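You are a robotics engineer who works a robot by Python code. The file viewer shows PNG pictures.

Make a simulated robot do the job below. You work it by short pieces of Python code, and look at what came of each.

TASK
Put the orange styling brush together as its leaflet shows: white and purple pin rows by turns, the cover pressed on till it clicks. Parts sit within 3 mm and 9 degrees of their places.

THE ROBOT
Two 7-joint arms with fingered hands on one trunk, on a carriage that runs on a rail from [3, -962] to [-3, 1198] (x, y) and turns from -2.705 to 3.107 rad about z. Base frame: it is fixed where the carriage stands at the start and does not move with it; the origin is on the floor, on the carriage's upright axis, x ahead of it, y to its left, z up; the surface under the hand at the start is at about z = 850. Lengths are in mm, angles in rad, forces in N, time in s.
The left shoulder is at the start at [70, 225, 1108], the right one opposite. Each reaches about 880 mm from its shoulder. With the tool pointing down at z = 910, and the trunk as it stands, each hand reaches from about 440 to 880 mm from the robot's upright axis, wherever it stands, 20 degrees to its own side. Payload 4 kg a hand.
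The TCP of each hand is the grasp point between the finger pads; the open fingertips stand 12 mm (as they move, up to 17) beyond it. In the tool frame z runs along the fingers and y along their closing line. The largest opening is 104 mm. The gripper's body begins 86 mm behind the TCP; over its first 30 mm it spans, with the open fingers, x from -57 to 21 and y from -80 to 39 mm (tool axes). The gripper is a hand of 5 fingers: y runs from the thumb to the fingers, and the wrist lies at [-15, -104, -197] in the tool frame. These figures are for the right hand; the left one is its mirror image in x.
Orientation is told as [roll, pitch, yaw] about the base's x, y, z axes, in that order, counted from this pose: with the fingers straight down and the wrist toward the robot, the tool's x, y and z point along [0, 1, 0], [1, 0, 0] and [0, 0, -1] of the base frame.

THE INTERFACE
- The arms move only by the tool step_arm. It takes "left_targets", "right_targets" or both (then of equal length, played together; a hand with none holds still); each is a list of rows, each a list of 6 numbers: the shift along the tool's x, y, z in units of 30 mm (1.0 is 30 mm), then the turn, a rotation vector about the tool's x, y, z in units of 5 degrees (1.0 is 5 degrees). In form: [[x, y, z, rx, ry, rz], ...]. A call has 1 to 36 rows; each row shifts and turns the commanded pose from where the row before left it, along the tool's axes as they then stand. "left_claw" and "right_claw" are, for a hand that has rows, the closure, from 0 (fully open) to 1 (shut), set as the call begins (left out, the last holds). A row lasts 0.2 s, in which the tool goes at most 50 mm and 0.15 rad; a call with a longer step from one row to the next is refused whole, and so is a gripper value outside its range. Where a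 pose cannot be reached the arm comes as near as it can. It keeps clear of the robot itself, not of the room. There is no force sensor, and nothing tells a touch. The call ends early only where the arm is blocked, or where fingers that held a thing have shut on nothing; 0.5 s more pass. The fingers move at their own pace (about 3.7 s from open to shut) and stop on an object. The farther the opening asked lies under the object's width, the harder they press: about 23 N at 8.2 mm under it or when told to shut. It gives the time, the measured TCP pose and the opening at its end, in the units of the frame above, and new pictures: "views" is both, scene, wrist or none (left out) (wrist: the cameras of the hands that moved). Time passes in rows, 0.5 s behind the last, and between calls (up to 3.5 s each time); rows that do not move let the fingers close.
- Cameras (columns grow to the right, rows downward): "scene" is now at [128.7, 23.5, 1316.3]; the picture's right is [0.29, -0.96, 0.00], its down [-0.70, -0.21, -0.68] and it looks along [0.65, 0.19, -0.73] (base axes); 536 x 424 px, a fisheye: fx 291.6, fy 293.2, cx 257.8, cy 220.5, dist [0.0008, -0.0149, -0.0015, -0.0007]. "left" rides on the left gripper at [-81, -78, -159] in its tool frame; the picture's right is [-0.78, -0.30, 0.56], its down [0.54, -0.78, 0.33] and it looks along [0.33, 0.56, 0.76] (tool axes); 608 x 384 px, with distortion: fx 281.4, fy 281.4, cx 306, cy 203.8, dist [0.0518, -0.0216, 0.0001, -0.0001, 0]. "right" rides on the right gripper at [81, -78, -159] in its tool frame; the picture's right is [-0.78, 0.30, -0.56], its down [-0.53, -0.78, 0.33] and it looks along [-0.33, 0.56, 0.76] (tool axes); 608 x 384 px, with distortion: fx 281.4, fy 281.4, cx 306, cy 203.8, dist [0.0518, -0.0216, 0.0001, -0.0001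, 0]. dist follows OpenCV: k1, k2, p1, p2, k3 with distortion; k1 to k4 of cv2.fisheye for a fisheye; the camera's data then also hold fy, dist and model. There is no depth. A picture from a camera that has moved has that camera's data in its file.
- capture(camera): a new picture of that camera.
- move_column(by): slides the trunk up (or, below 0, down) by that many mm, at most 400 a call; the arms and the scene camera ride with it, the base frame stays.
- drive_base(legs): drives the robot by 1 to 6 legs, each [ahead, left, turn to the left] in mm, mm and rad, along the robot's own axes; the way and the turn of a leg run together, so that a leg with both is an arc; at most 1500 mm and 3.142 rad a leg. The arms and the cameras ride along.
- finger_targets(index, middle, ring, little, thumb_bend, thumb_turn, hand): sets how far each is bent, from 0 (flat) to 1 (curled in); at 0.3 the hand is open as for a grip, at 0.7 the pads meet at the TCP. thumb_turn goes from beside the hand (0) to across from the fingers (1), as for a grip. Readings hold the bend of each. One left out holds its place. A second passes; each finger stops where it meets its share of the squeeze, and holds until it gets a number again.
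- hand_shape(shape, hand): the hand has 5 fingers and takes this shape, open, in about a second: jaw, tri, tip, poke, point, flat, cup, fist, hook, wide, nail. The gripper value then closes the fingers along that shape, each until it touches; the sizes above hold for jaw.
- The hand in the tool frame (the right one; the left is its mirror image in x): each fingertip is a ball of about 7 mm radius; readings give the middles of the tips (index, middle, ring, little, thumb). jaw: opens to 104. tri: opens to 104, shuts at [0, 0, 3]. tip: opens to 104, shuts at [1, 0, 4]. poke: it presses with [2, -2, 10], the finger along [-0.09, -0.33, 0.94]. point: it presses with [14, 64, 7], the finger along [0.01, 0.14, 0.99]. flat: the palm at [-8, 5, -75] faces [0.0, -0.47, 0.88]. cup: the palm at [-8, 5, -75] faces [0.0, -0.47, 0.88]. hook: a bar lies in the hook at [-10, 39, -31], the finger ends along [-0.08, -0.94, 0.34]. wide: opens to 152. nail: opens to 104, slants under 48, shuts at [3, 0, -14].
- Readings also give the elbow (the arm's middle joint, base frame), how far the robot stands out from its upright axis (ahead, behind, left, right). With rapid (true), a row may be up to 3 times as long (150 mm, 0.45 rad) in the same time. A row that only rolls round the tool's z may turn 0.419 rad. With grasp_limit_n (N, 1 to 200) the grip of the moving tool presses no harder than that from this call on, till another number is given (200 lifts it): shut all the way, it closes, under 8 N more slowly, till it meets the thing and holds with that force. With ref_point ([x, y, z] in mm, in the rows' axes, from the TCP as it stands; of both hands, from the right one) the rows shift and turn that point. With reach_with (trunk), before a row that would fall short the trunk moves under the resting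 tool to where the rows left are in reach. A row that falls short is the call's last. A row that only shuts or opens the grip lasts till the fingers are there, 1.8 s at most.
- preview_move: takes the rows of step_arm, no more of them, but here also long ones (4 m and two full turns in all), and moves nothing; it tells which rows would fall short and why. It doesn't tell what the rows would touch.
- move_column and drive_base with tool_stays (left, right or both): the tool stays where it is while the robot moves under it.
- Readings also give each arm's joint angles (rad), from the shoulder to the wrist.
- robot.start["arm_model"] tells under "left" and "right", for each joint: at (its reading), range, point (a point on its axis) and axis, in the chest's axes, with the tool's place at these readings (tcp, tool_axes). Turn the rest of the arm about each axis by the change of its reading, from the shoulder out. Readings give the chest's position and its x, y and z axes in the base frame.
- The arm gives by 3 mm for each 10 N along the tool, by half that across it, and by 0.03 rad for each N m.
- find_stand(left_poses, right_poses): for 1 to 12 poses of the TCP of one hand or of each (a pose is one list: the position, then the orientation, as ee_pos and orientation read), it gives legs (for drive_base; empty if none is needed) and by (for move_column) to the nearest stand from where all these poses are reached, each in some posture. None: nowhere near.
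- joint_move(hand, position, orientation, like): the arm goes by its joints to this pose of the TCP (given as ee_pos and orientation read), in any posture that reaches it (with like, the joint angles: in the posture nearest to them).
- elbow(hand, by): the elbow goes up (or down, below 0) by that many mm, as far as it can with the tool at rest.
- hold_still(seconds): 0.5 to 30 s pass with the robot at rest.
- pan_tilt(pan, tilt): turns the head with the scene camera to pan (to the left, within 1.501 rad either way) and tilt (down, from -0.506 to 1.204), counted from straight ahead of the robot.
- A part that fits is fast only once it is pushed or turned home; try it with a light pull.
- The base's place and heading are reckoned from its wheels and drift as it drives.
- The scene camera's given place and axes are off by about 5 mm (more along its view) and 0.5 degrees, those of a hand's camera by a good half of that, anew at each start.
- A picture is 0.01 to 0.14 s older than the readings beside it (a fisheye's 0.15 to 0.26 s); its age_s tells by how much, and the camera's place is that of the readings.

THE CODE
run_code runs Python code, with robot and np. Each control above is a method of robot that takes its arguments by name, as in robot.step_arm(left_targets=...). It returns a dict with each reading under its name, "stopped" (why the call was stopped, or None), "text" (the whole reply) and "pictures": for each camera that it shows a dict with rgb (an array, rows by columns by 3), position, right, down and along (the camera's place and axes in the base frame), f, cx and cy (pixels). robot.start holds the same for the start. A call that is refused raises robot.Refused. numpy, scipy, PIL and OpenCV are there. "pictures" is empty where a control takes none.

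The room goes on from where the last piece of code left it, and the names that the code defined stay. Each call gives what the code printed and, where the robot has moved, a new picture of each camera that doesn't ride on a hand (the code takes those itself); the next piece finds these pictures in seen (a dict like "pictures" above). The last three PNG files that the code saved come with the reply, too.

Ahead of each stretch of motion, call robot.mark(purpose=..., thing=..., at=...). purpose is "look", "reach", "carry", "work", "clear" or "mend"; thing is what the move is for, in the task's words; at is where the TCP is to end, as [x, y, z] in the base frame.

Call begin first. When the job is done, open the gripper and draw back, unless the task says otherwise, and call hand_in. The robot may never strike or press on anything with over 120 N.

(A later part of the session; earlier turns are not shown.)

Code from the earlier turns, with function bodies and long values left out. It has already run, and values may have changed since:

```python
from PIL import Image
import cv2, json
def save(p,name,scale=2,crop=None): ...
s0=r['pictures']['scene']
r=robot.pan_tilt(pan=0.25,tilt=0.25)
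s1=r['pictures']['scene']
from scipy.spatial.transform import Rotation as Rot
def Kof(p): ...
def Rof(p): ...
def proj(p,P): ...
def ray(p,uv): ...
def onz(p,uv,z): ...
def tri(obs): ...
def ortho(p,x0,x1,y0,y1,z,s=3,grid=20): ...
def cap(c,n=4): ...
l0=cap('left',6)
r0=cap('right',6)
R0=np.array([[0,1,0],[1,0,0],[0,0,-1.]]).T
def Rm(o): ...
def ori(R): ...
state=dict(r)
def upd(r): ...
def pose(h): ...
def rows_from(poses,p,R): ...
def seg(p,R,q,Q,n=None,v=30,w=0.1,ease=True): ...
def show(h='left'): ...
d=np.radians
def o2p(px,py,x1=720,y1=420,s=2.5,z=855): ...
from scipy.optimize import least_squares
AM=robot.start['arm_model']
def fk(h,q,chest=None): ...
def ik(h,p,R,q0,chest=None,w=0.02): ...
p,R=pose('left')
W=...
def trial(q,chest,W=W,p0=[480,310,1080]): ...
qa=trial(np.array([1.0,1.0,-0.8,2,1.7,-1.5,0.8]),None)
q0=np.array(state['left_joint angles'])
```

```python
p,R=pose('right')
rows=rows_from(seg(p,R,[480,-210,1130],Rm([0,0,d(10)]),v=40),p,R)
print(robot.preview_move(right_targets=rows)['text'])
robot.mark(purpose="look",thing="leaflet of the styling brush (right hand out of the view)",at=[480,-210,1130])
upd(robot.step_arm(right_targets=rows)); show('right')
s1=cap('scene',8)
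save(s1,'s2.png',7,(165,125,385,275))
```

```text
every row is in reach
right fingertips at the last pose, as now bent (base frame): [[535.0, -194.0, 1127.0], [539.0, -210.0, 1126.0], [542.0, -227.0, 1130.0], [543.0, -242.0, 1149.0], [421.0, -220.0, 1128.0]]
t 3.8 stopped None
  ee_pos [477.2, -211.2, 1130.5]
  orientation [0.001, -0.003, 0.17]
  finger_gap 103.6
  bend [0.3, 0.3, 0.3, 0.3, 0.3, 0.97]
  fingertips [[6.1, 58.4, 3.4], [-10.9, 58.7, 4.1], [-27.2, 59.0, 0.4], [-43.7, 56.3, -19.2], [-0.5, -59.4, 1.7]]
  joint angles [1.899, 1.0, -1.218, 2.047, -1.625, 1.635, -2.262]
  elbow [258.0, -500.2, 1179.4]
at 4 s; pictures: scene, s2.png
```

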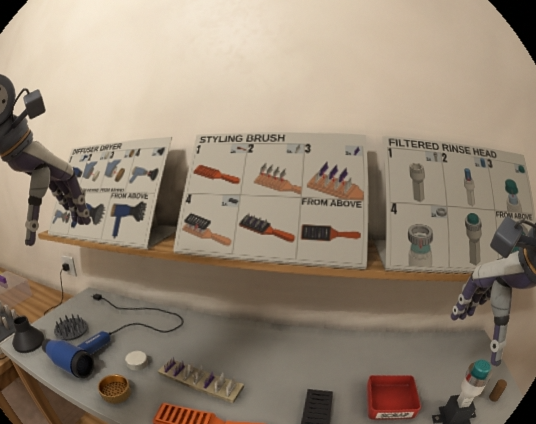

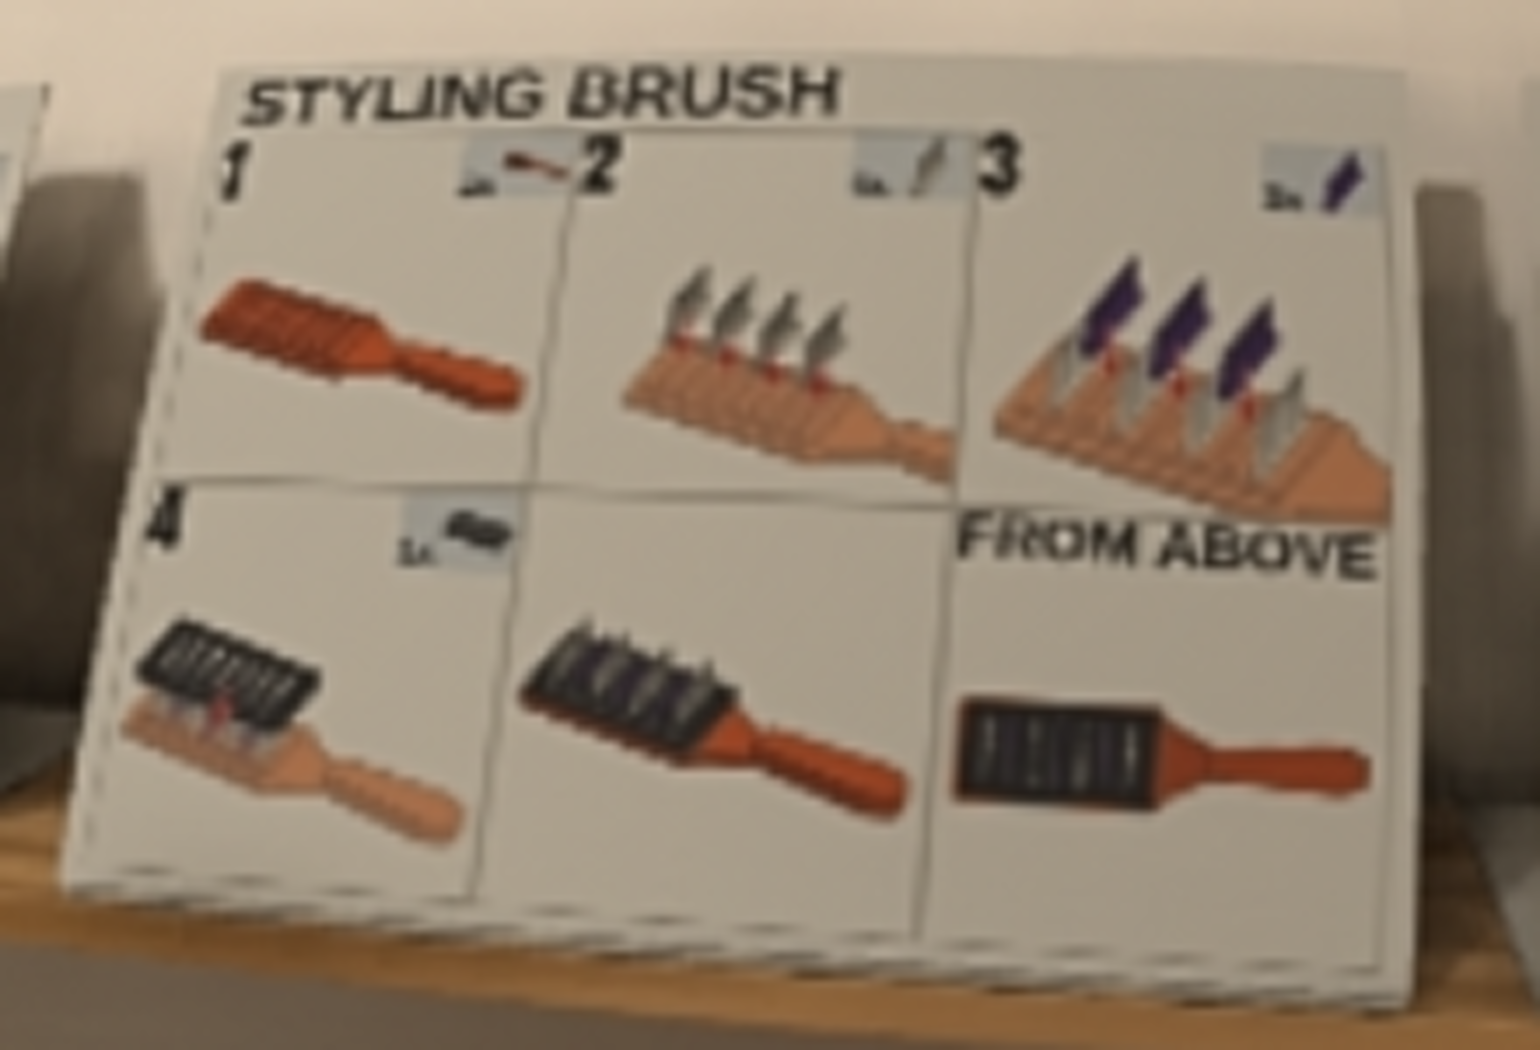

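```python
robot.mark(purpose="look",thing="brush body and pin rows",at=state['left_ee_pos'])
upd(robot.pan_tilt(pan=0.55,tilt=0.85)); s2=cap('scene',8)
robot.mark(purpose="reach",thing="first white pin row",at=[485,335,985])
q=qa
for i in range(3): q,e=ik('left',np.array([485,335,985.]),Rm([0,0,0]),q)
print(q)
upd(robot.joint_move(hand='left',position=[485,335,985],orientation=[0,0,0],like=[float(v) for v in q])); show()
upd(robot.hand_shape(shape='tip',hand='left')); show()
def snap(n=8):
    p=cap('left',n); p['st']=dict(state); return p
l1=snap()
save(l1,'l.png',2.5)
print(state['text'])
```

```text
[ 1.11150232  1.35441432 -0.80446941  2.1736627   1.22175554 -1.41769363
  0.76052319]
t 7.9 stopped None
  ee_pos [484.8, 334.5, 985.7]
  orientation [-0.001, 0.003, 0.0]
  finger_gap 103.8
  bend [0.3, 0.3, 0.3, 0.3, 0.3, 0.97]
  fingertips [[-5.8, 58.7, 3.3], [10.9, 58.8, 3.4], [27.7, 60.7, 0.0], [42.8, 56.6, -18.4], [0.9, -59.6, 1.9]]
  joint angles [1.073, 1.342, -0.761, 2.173, 1.215, -1.433, 0.757]
  elbow [158.0, 551.0, 1082.2]
t 8.8 stopped None
  ee_pos [484.5, 334.5, 985.7]
  orientation [-0.001, 0.003, 0.0]
  finger_gap 103.4
  bend [0.31, 0.9, 0.92, 0.92, 0.3, 0.97]
  fingertips [[-1.4, 58.7, 2.8], [8.9, -3.6, -41.8], [25.2, -7.3, -49.8], [36.8, -8.2, -54.1], [0.9, -59.6, 1.9]]
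  joint angles [1.072, 1.342, -0.759, 2.173, 1.216, -1.433, 0.757]
  elbow [158.0, 551.0, 1082.2]
clock: 8.8
left_ee_pos: [484.5, 334.5, 985.7]
left_orientation: [-0.001, 0.003, 0.0]
left_finger_gap: 103.4
left_shape: tip
left_bend: [0.31, 0.9, 0.92, 0.92, 0.3, 0.97]
left_fingertips: [[-1.4, 58.7, 2.8], [8.9, -3.6, -41.8], [25.2, -7.3, -49.8], [36.8, -8.2, -54.1], [0.9, -59.6, 1.9]]
left_joint angles: [1.072, 1.342, -0.759, 2.173, 1.216, -1.433, 0.757]
left_elbow: [158.0, 551.0, 1082.2]
right_ee_pos: [477.3, -211.3, 1130.4]
right_orientation: [-0.001, -0.003, 0.17]
right_finger_gap: 103.6
right_shape: jaw
right_bend: [0.3, 0.3, 0.3, 0.3, 0.3, 0.97]
right_fingertips: [[6.1, 58.4, 3.4], [-10.9, 58.7, 4.1], [-27.2, 59.0, 0.4], [-43.7, 56.3, -19.2], [-0.5, -59.4, 1.7]]
right_joint angles: [1.908, 1.002, -1.232, 2.049, -1.623, 1.628, -2.26]
right_elbow: [257.5, -498.1, 1178.4]
trunk travel left (down, up): [-603.0, 337.0]
robot x, y, heading: [-0.6, 1.5, 0.001]
stands out: [556.0, 228.0, 1418.0, 1182.0]
chest position: [-0.1, -1.1, 1108.2]
chest axes: [[1.0, 0.0, 0.0], [0.0, 1.0, 0.0], [0.0, 0.0, 1.0]]
head pan, tilt: [0.548, 0.848]
at 9 s; pictures: scene, l.png
```

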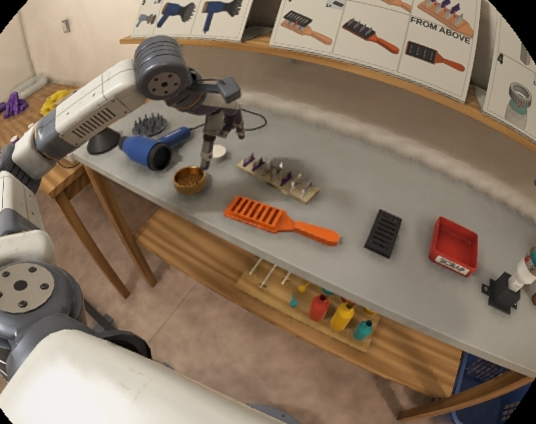

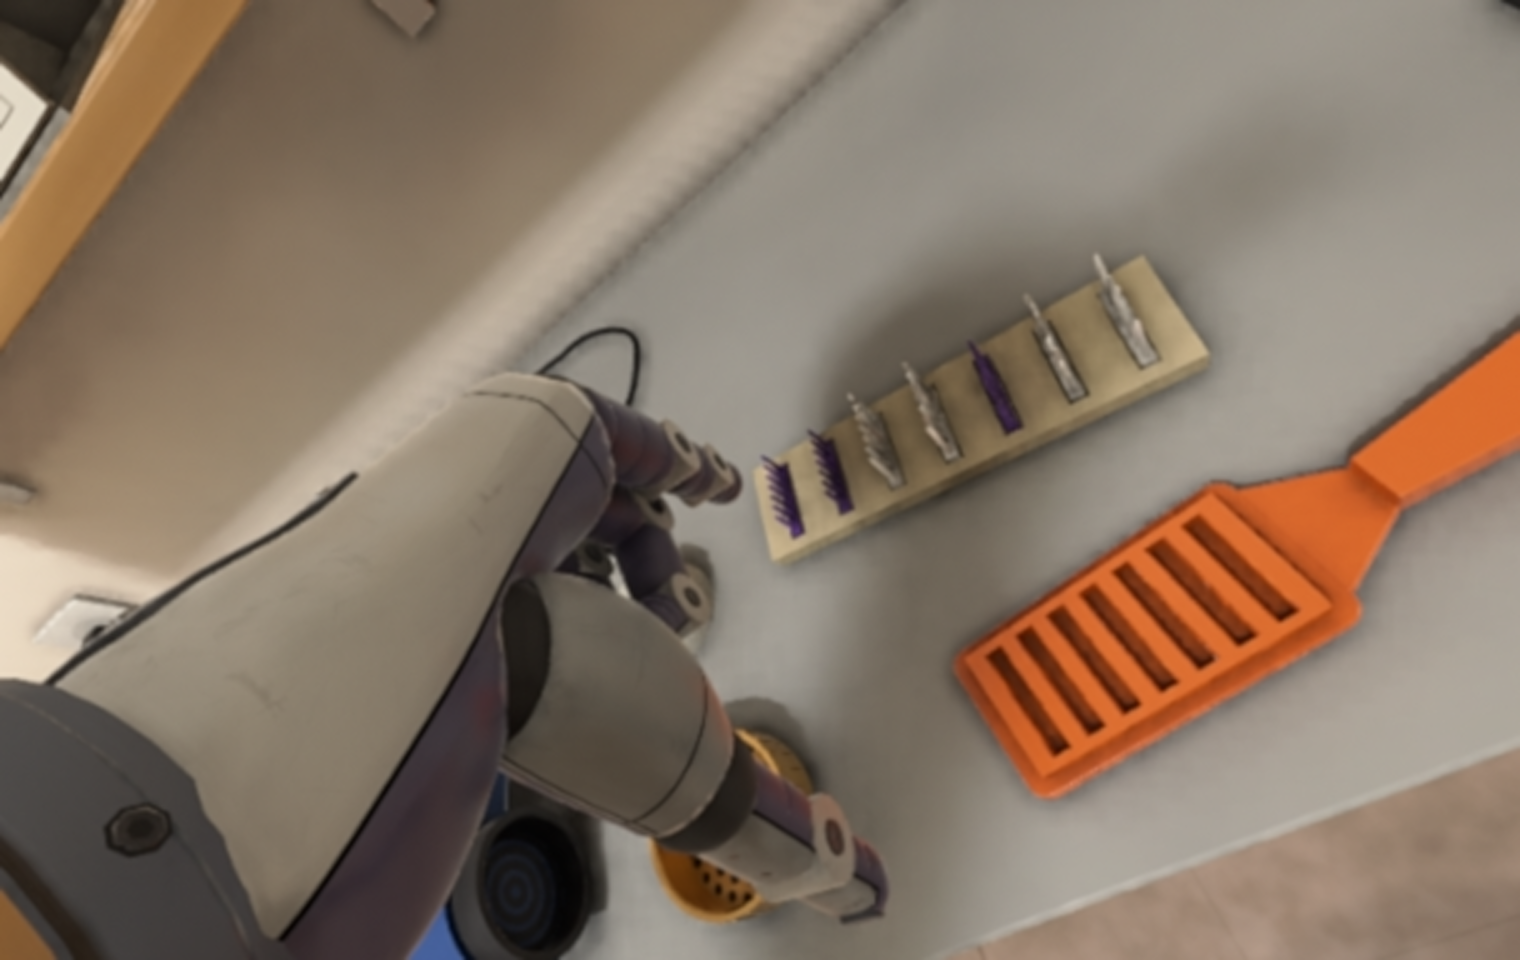

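```python
def sharp(im,a=1.0,s=1.0):
    f=im.astype(np.float32); return np.clip(f+a*(f-cv2.GaussianBlur(f,(0,0),s)),0,255).astype(np.uint8)
def zoom(p,box,name,s=8,pts=None,lines=None,a=0.8,gam=1.0):
    x0,y0,x1,y1=box
    im=sharp(p['rgb'],a)[y0:y1,x0:x1]
    im=cv2.resize(np.ascontiguousarray(im),None,fx=s,fy=s,interpolation=cv2.INTER_CUBIC)
    if gam!=1: im=(255*(im/255.)**gam).astype(np.uint8)
    T=lambda uv:(int(round((uv[0]-x0+.5)*s-.5)),int(round((uv[1]-y0+.5)*s-.5)))
    for x in range((x0+9)//10*10,x1,10):
        cv2.putText(im,str(x),(T((x,0))[0]-12,22),0,.4,(0,255,255),1); cv2.line(im,(T((x,0))[0],0),(T((x,0))[0],8),(0,255,255),1)
    for y in range((y0+9)//10*10,y1,10):
        cv2.putText(im,str(y),(10,T((0,y))[1]+4),0,.4,(0,255,255),1); cv2.line(im,(0,T((0,y))[1]),(8,T((0,y))[1]),(0,255,255),1)
    if pts is not None:
        for uv in pts: cv2.circle(im,T(uv),2,(0,255,0),-1)
    if lines is not None:
        for L in lines:
            for u,v in zip(L[:-1],L[1:]): cv2.line(im,T(u),T(v),(0,255,0),1,cv2.LINE_AA)
    if name: Image.fromarray(im).save(name)
    return im
zoom(l1,(295,95,490,230),'a.png');zoom(l1,(375,175,570,325),'b.png');
```

```text
at 9 s; pictures: a.png, b.png
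```

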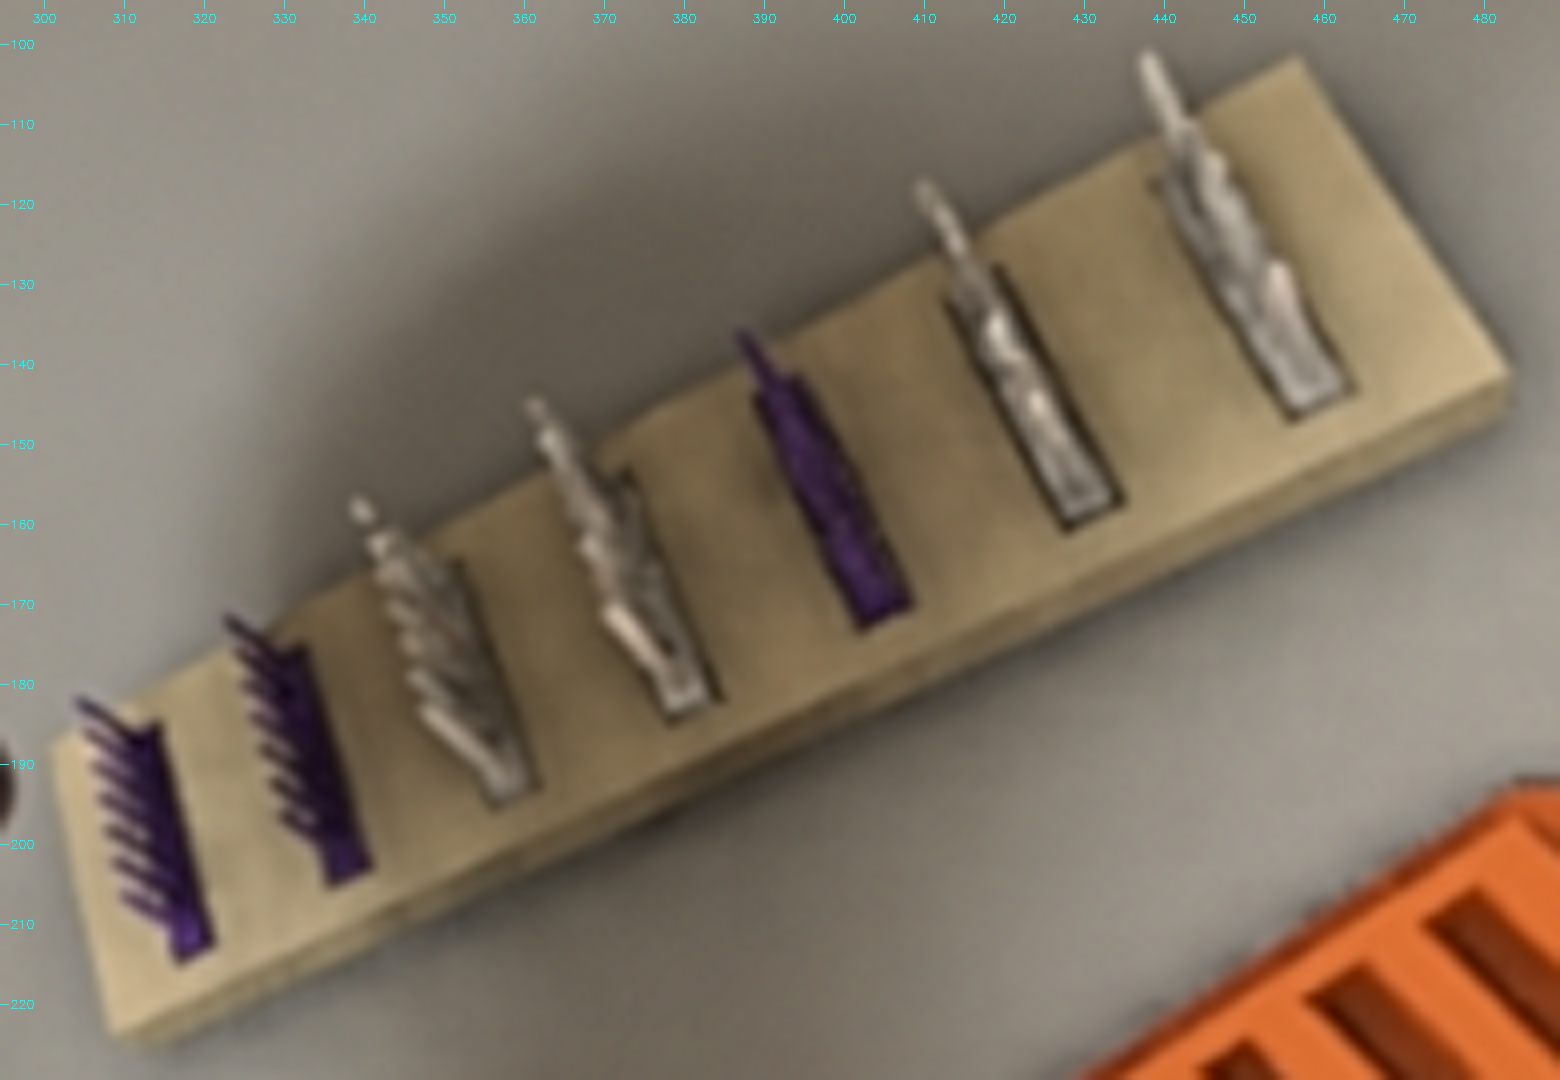

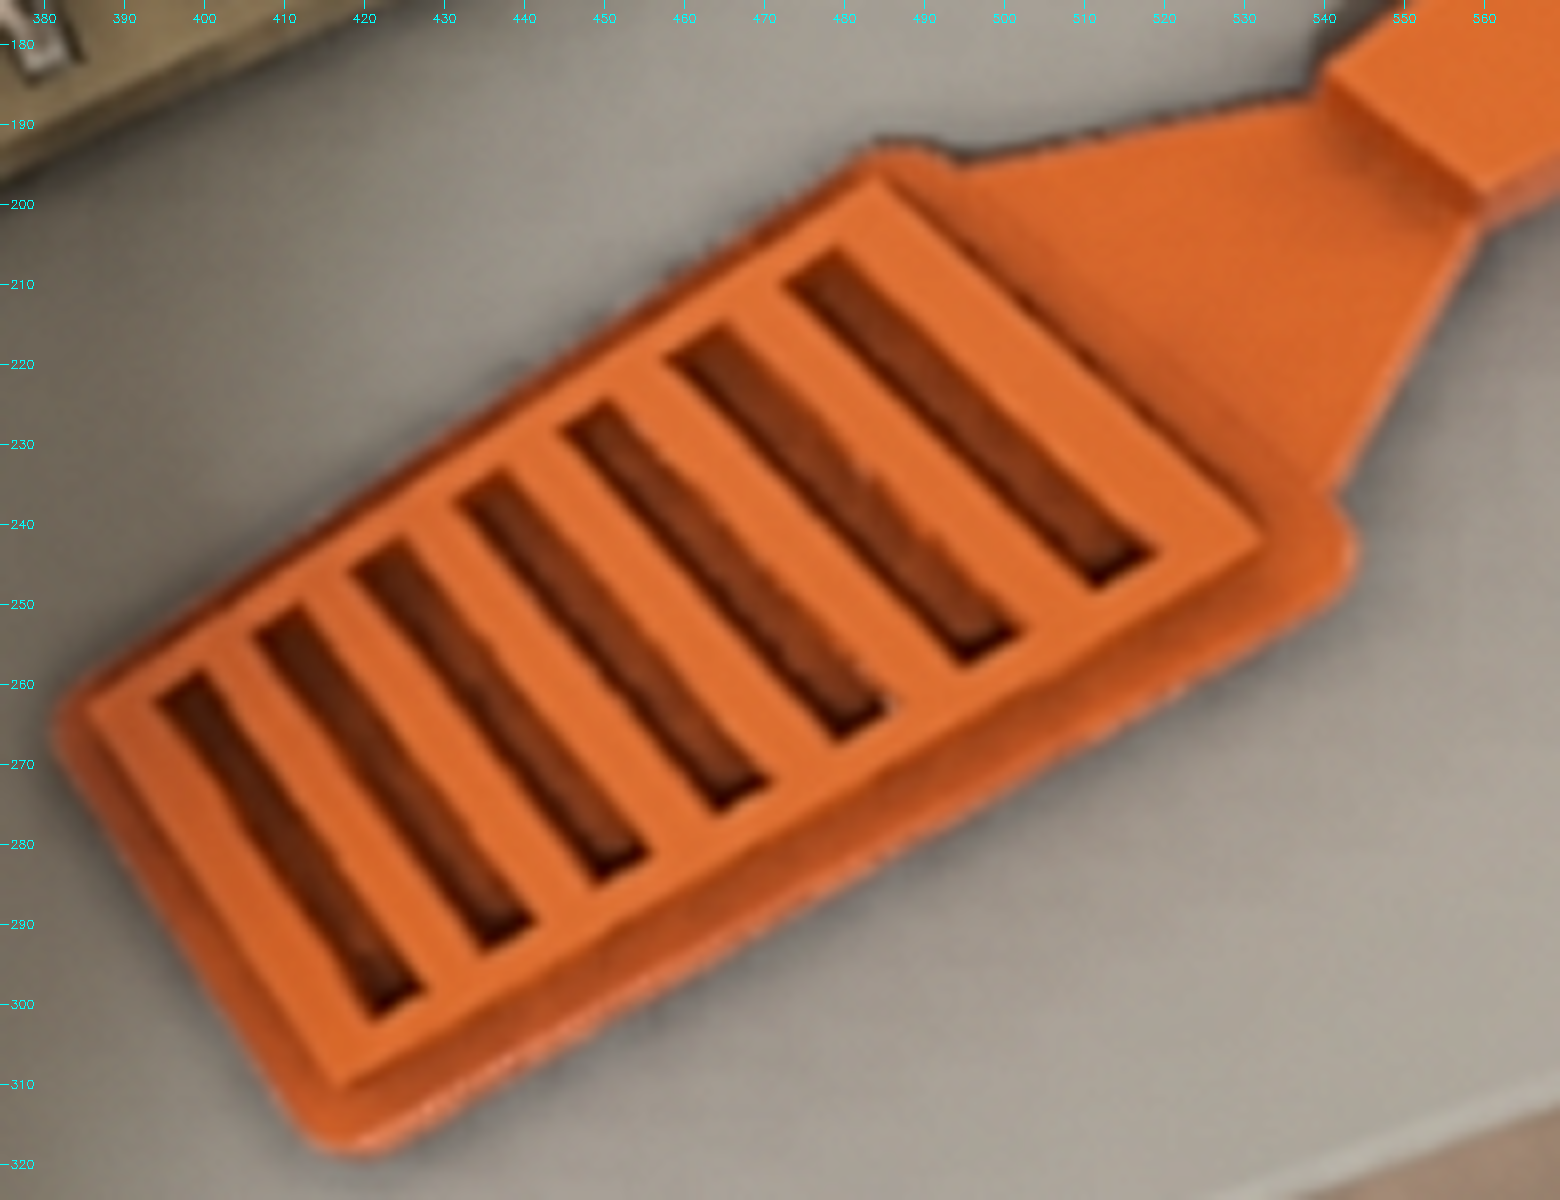

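```python
from scipy.ndimage import map_coordinates, gaussian_filter
from scipy.special import erf
def Z(box,s,x,y): return (box[0]+(x+.5)/s-.5, box[1]+(y+.5)/s-.5)
def frame(x,y,z,yaw):
    R=Rot.from_euler('z',yaw,degrees=True).as_matrix(); o=np.array([x,y,z],float)
    return lambda P: np.atleast_2d(np.array(P,float))@R.T+o
def samp(img,uv): return map_coordinates(img,[uv[:,1],uv[:,0]],order=3,mode='nearest')
def edgepts(p,img,F,pts,nrm,rng=2.0):
    # finds on each normal the steepest rise; returns offsets (mm) and strength
    ts=np.linspace(-rng,rng,int(rng*20)+1)
    P=(pts[:,None,:]+nrm[:,None,:]*ts[None,:,None]).reshape(-1,3)
    uv=proj(p,F(P)); v=samp(img,uv).reshape(len(pts),-1)
    g=np.gradient(v,ts,axis=1); i=g.argmax(1)
    uv=uv.reshape(len(pts),-1,2)[np.arange(len(pts)),i]
    ok=(i>0)&(i<len(ts)-1)&(uv[:,0]>2)&(uv[:,0]<605)&(uv[:,1]>2)&(uv[:,1]<381)
    return uv,g.max(1)*ok
def slotmodel(L,Wd,pitch,ks=range(7)):
    P=[];N=[]
    for k in ks:
        yc=(3-k)*pitch
        for sg in(-1,1):
            for t in np.linspace(-.42,.42,12): P.append([t*L,yc+sg*Wd/2,0]);N.append([0,sg,0])
            for t in (-.2,0,.2): P.append([sg*L/2,yc+t*Wd,0]);N.append([sg,0,0])
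    return np.array(P,float),np.array(N,float)
def fitbody(p,z,x0,ks=range(7),mask=None):
    img=p['rgb'][:,:,0].astype(float); x=np.array(x0,float)
    for it,rng in enumerate((3,2,1.5)):
        P,N=slotmodel(*x[3:],ks); uv,g=edgepts(p,img,frame(x[0],x[1],z,x[2]),P,N,rng); ok=g>12
        if mask is not None: ok&=mask(uv)
        Q=onz(p,uv,z)
        def f(x):
            P,N=slotmodel(*x[3:],ks); R=Rot.from_euler('z',x[2],degrees=True).as_matrix()
            return ((((Q-[x[0],x[1],z])@R)-P)*N).sum(1)[ok]
        s=least_squares(f,x,loss='soft_l1',f_scale=.2); x=s.x
    return x.round(2),int(ok.sum()),round(float(np.std(s.fun)),2)
bb=(375,175); ba=(295,95)
for z in (865,870,875):
    c=onz(l1,Z(bb,8,610,636),z)[0]; print(z,'l1',fitbody(l1,z,[c[0],c[1],5.7,42,6.8,14]))
    c=onz(l0,proj(l0,o2p(393,609)),z)[0]; print(z,'l0',fitbody(l0,z,[c[0],c[1],5.7,42,6.8,14]))
for z in (860,865,870):
    print(z,onz(l1,[Z(ba,8,*a) for a in [(1300,57),(1512,372),(112,1034),(48,748)]],z).round(1).tolist())
    print(z,onz(l0,[proj(l0,o2p(*a))[0] for a in [(617,266),(598,409),(85,337),(105,193)]],z).round(1).tolist())
    print('  near ends',onz(l1,[Z(ba,8,*a) for a in [(196,956),(351,879),(516,799),(698,713),(888,620),(1097,519),(1324,409)]],z).round(1).tolist())
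zoom(r0,(0,95,150,240),'a.png');
```

```text
865 l1 (array([474.09, 264.14,   6.15,  42.72,   6.74,  14.01]), 210, 0.17)
865 l0 (array([473.94, 264.15,   6.17,  42.22,   6.62,  14.01]), 210, 0.23)
870 l1 (array([472.88, 263.98,   6.14,  41.96,   6.62,  13.76]), 210, 0.17)
870 l0 (array([472.83, 264.74,   6.17,  41.82,   6.57,  13.89]), 210, 0.23)
875 l1 (array([471.68, 263.81,   6.15,  41.2 ,   6.5 ,  13.51]), 210, 0.17)
875 l0 (array([471.73, 265.33,   6.17,  41.44,   6.51,  13.76]), 210, 0.23)
860 [[610.6, 174.2, 860.0], [554.6, 182.3, 860.0], [584.6, 386.5, 860.0], [640.2, 378.9, 860.0]]
860 [[611.3, 174.6, 860.0], [554.6, 182.1, 860.0], [583.1, 385.5, 860.0], [640.2, 377.6, 860.0]]
  near ends [[588.1, 368.1, 860.0], [584.3, 339.7, 860.0], [580.2, 311.7, 860.0], [575.8, 283.1, 860.0], [571.9, 255.4, 860.0], [567.8, 227.5, 860.0], [563.9, 199.6, 860.0]]
865 [[607.1, 175.6, 865.0], [552.0, 183.6, 865.0], [581.4, 384.2, 865.0], [636.1, 376.8, 865.0]]
865 [[608.9, 176.0, 865.0], [552.8, 183.4, 865.0], [581.0, 385.0, 865.0], [637.6, 377.1, 865.0]]
  near ends [[584.9, 366.1, 865.0], [581.2, 338.2, 865.0], [577.2, 310.7, 865.0], [572.8, 282.7, 865.0], [569.0, 255.4, 865.0], [565.0, 227.9, 865.0], [561.1, 200.6, 865.0]]
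870 [[603.5, 177.0, 870.0], [549.4, 184.9, 870.0], [578.3, 381.9, 870.0], [632.0, 374.6, 870.0]]
870 [[606.6, 177.4, 870.0], [550.9, 184.8, 870.0], [579.0, 384.5, 870.0], [635.0, 376.7, 870.0]]
  near ends [[581.7, 364.1, 870.0], [578.1, 336.7, 870.0], [574.1, 309.7, 870.0], [569.8, 282.2, 870.0], [566.1, 255.4, 870.0], [562.2, 228.4, 870.0], [558.4, 201.5, 870.0]]
at 9 s; pictures: a.png
```

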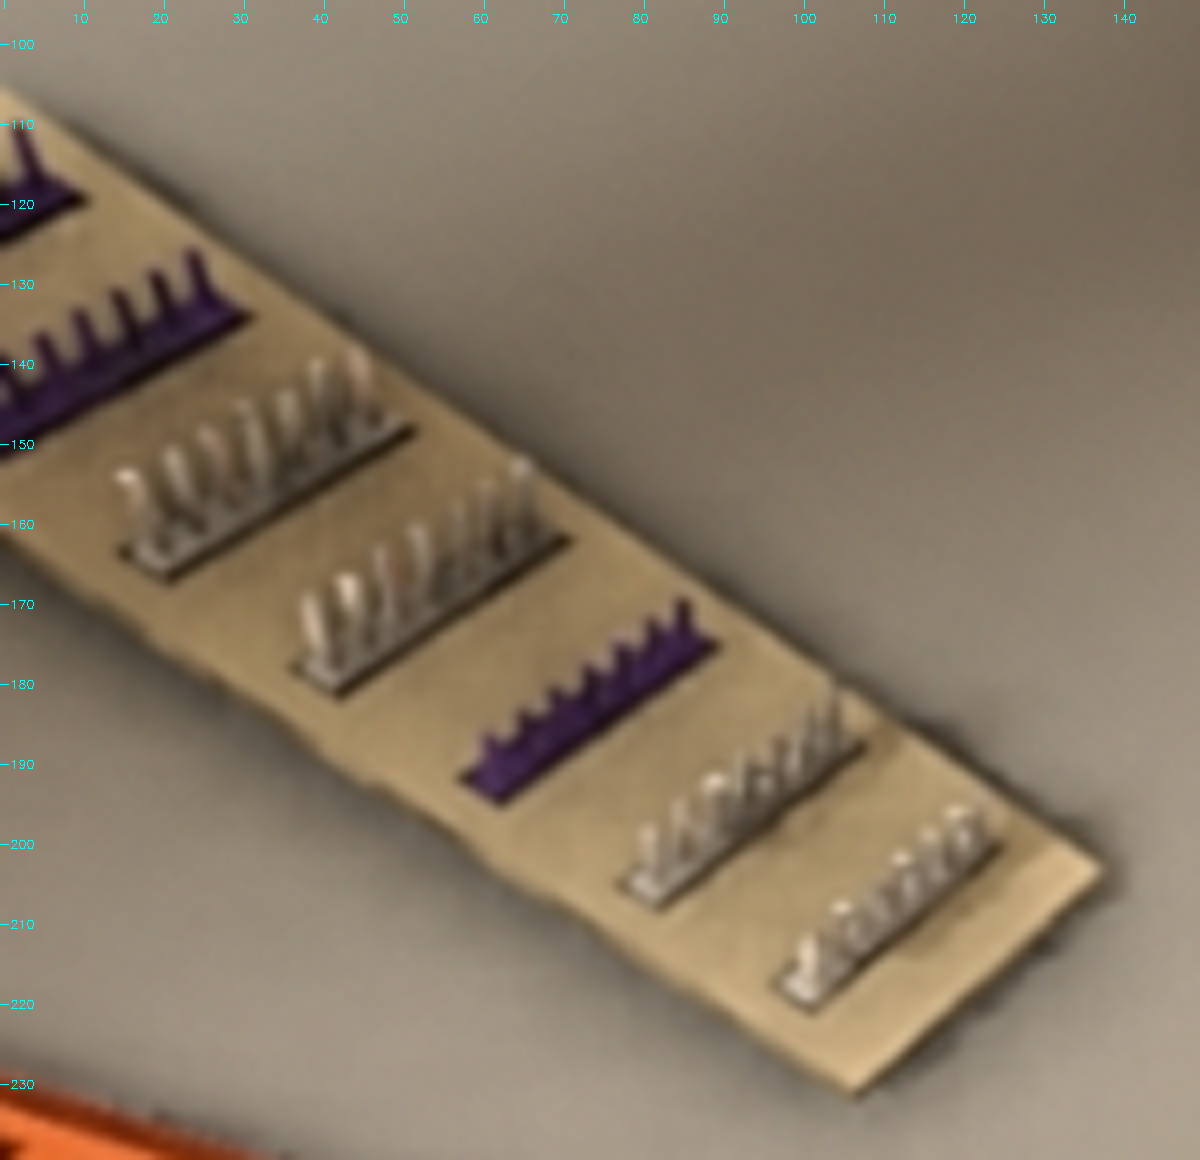

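```python
cmd={'left':(np.array([485,335,985.]),Rm([0,0,0]))}
def play(poses,claw=None,lim=None,h='left',extra=0):
    p,R=cmd[h]; rows=rows_from(poses,p,R)+[[0.]*6]*extra
    kw={h+'_targets':rows}
    if claw is not None: kw[h+'_claw']=float(claw)
    if lim is not None: kw['grasp_limit_n']=lim
    r=upd(robot.step_arm(**kw)); cmd[h]=poses[-1] if poses else cmd[h]
    a,B=pose(h)
    print('t',r['clock'],'stop',r['stopped'],'pos',a.tolist(),'err',(a-cmd[h][0]).round(1).tolist(),np.degrees(Rot.from_matrix(B@cmd[h][1].T).as_rotvec()).round(2).tolist(),'gap',r[h+'_finger_gap'],'tips',np.array(r[h+'_fingertips'])[[0,4]].tolist())
    for k in r:
        if k not in robot.start: print('  !!',k,r[k])
    return r
def go(q,Q,claw=None,lim=None,h='left',extra=0,**k):
    return play(seg(*cmd[h],q,Q,**k),claw,lim,h,extra)
def tipcircles(p,h='left',idx=(0,4),r=7):
    st=p['st']; a=np.array(st[h+'_ee_pos']); B=Rm(st[h+'_orientation']); out=[]
    for i in idx:
        c=a+B@np.array(st[h+'_fingertips'][i]); v=c-p['position']; v/=np.linalg.norm(v)
        e1=np.cross(v,[0,0,1]);e1/=np.linalg.norm(e1);e2=np.cross(v,e1); t=np.linspace(0,2*np.pi,40)[:,None]
        out.append(proj(p,c+r*(np.cos(t)*e1+np.sin(t)*e2)))
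    return out
robot.mark(purpose="reach",thing="first white pin row",at=[600,308,915])
go([600,308.3,915],Rm([0,0,d(-8.2)]),claw=0.5,v=35); show()
l2=snap()
save(l2,'l.png',2.5)
zoom(l2,(260,160,460,330),'a.png',s=7,lines=tipcircles(l2));
```

```text
t 10.5 stop None pos [599.7, 308.1, 916.4] err [-0.3, -0.2, 1.4] [-0.02, 0.29, 0.18] gap 51.1 tips [[0.6, 32.2, 3.7], [0.4, -33.8, 3.8]]
  !! left joints allow a turn about the tool's z of [2.967, -2.793]
t 10.5 stopped None
  ee_pos [599.7, 308.1, 916.4]
  orientation [-0.001, 0.005, -0.14]
  finger_gap 51.1
  bend [0.5, 0.93, 0.95, 0.96, 0.51, 1.0]
  fingertips [[0.6, 32.2, 3.7], [9.0, -4.8, -47.0], [24.5, -5.7, -54.3], [36.6, -7.7, -62.2], [0.4, -33.8, 3.8]]
  joint angles [1.049, 1.018, -0.864, 1.787, 1.054, -1.302, 0.499]
  elbow [241.1, 506.2, 1022.9]
at 11 s; pictures: scene, l.png, a.png
```

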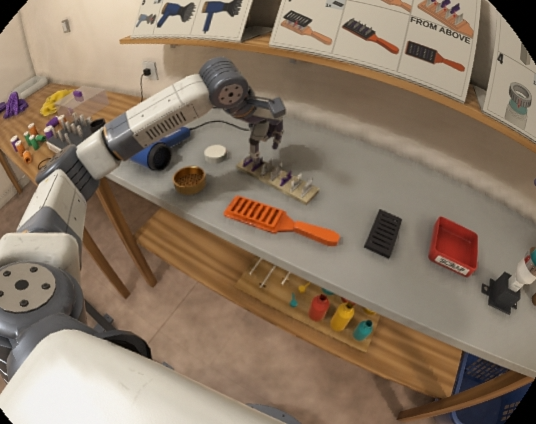

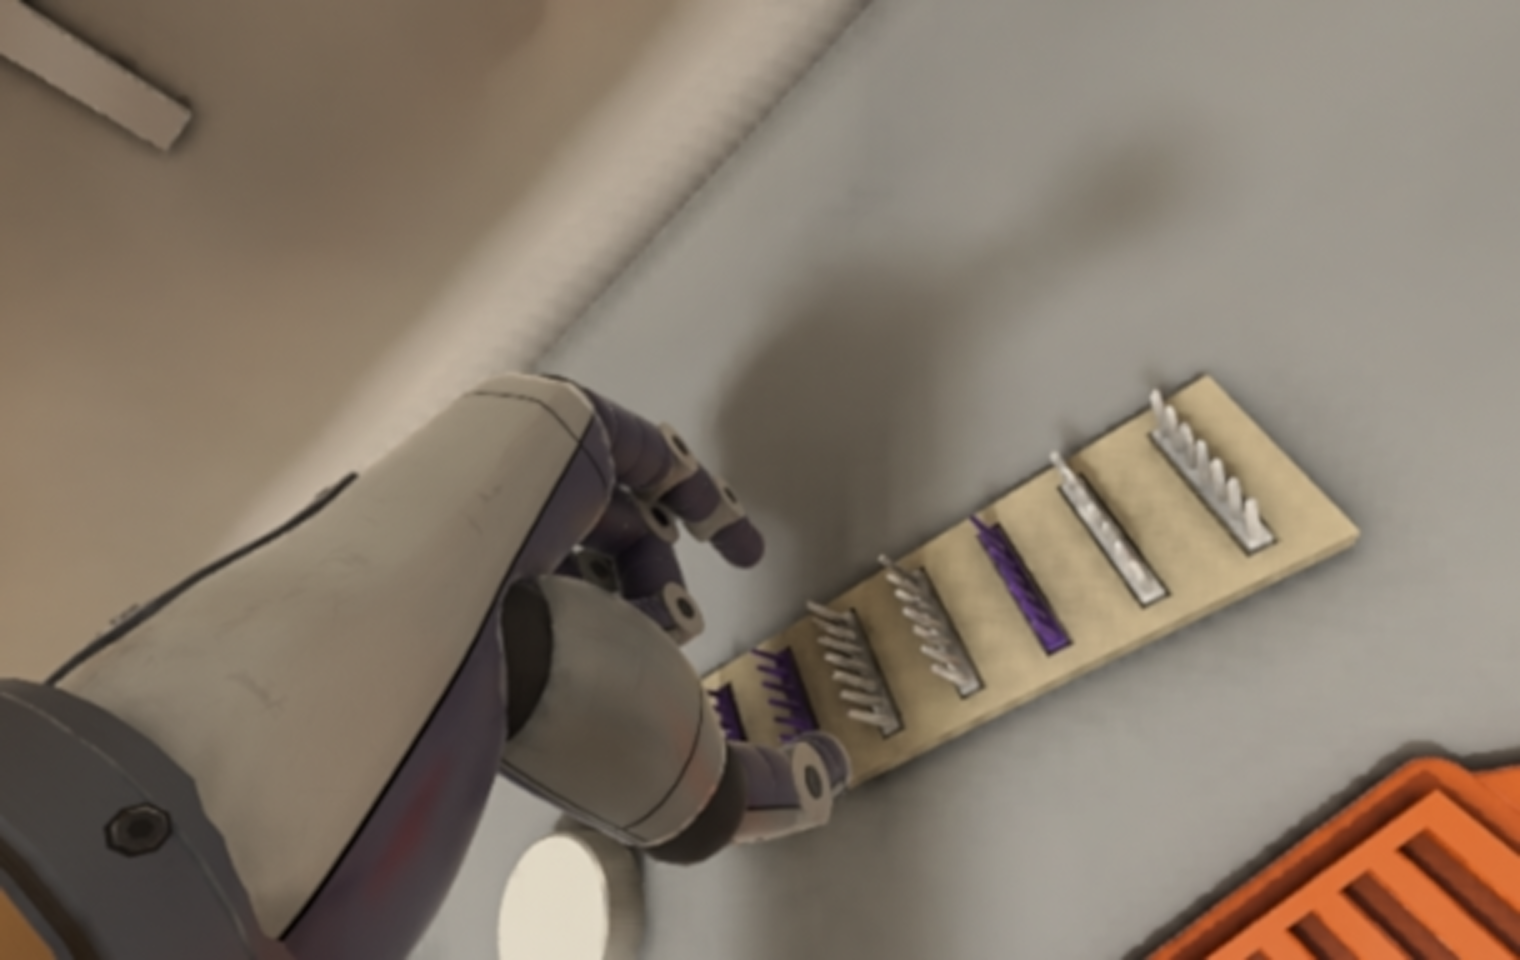

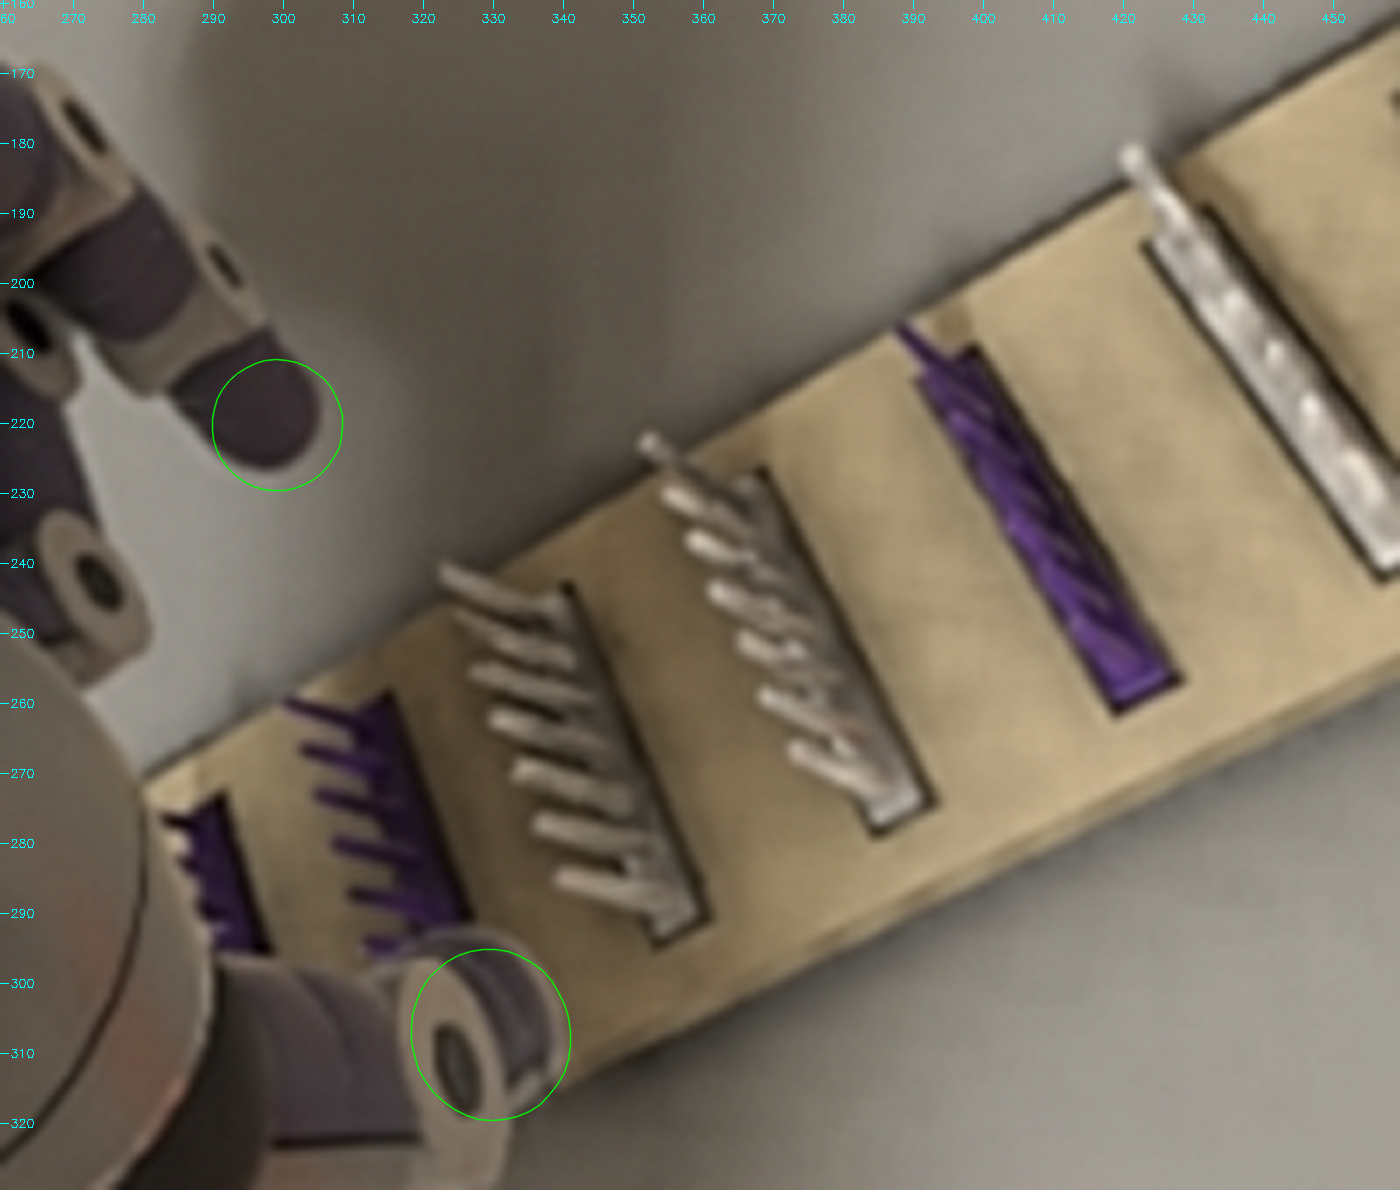

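```python
CT=np.array([-81.,-78,-159])
def toolpose_from_pic(p):
    return None
# nominal mount from a picture and its readings
def mount(p):
    st=p['st']; a=np.array(st['left_ee_pos']); B=Rm(st['left_orientation'])
    return B.T@(p['position']-a), Rof(p)@B
l0['st']=dict(robot.start)
for p in (l0,l1,l2):
    t,M=mount(p); print(t.round(2),M.round(4).tolist())
zoom(l2,(440,140,555,235),'a.png',s=12);
zoom(l1,(265,170,315,215),'b.png',s=14,lines=tipcircles(l1,r=6));
zoom(l1,(310,315,370,380),'c.png',s=12,lines=tipcircles(l1,r=7.5));
for z in (860,862,864):
    print(z,onz(l2,[Z((260,160),7,*a) for a in [(567,581),(711,919),(656,948),(762,467),(937,803),(877,837),(972,343),(1186,682),(1116,717),(917,379),(1207,203),(1141,245)]],z).round(1).tolist())
```

```text
[ -81.26  -79.1  -160.02] [[-0.7745, -0.2972, 0.5584], [0.5367, -0.7759, 0.3315], [0.3347, 0.5565, 0.7605]]
[ -79.66  -78.28 -159.39] [[-0.7754, -0.2974, 0.557], [0.5354, -0.7774, 0.3301], [0.3349, 0.5542, 0.7621]]
[ -80.55  -76.82 -158.24] [[-0.7771, -0.2947, 0.5561], [0.5331, -0.7779, 0.3327], [0.3345, 0.555, 0.7616]]
860 [[622.7, 300.8, 860.0], [579.3, 307.0, 860.0], [580.3, 314.3, 860.0], [618.6, 272.8, 860.0], [575.5, 278.7, 860.0], [576.2, 286.1, 860.0], [614.7, 245.0, 860.0], [571.2, 250.7, 860.0], [572.3, 258.3, 860.0], [615.3, 252.3, 860.0], [610.9, 216.6, 860.0], [611.7, 224.5, 860.0]]
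862 [[621.7, 300.2, 862.0], [578.7, 306.4, 862.0], [579.7, 313.6, 862.0], [617.6, 272.5, 862.0], [574.9, 278.3, 862.0], [575.6, 285.7, 862.0], [613.8, 245.0, 862.0], [570.7, 250.6, 862.0], [571.7, 258.2, 862.0], [614.4, 252.2, 862.0], [610.0, 216.8, 862.0], [610.8, 224.7, 862.0]]
864 [[620.7, 299.6, 864.0], [578.1, 305.7, 864.0], [579.0, 312.9, 864.0], [616.6, 272.2, 864.0], [574.3, 277.9, 864.0], [575.0, 285.3, 864.0], [612.8, 244.9, 864.0], [570.1, 250.5, 864.0], [571.2, 258.0, 864.0], [613.4, 252.1, 864.0], [609.1, 217.0, 864.0], [609.8, 224.8, 864.0]]
at 11 s; pictures: a.png, b.png, c.png
```

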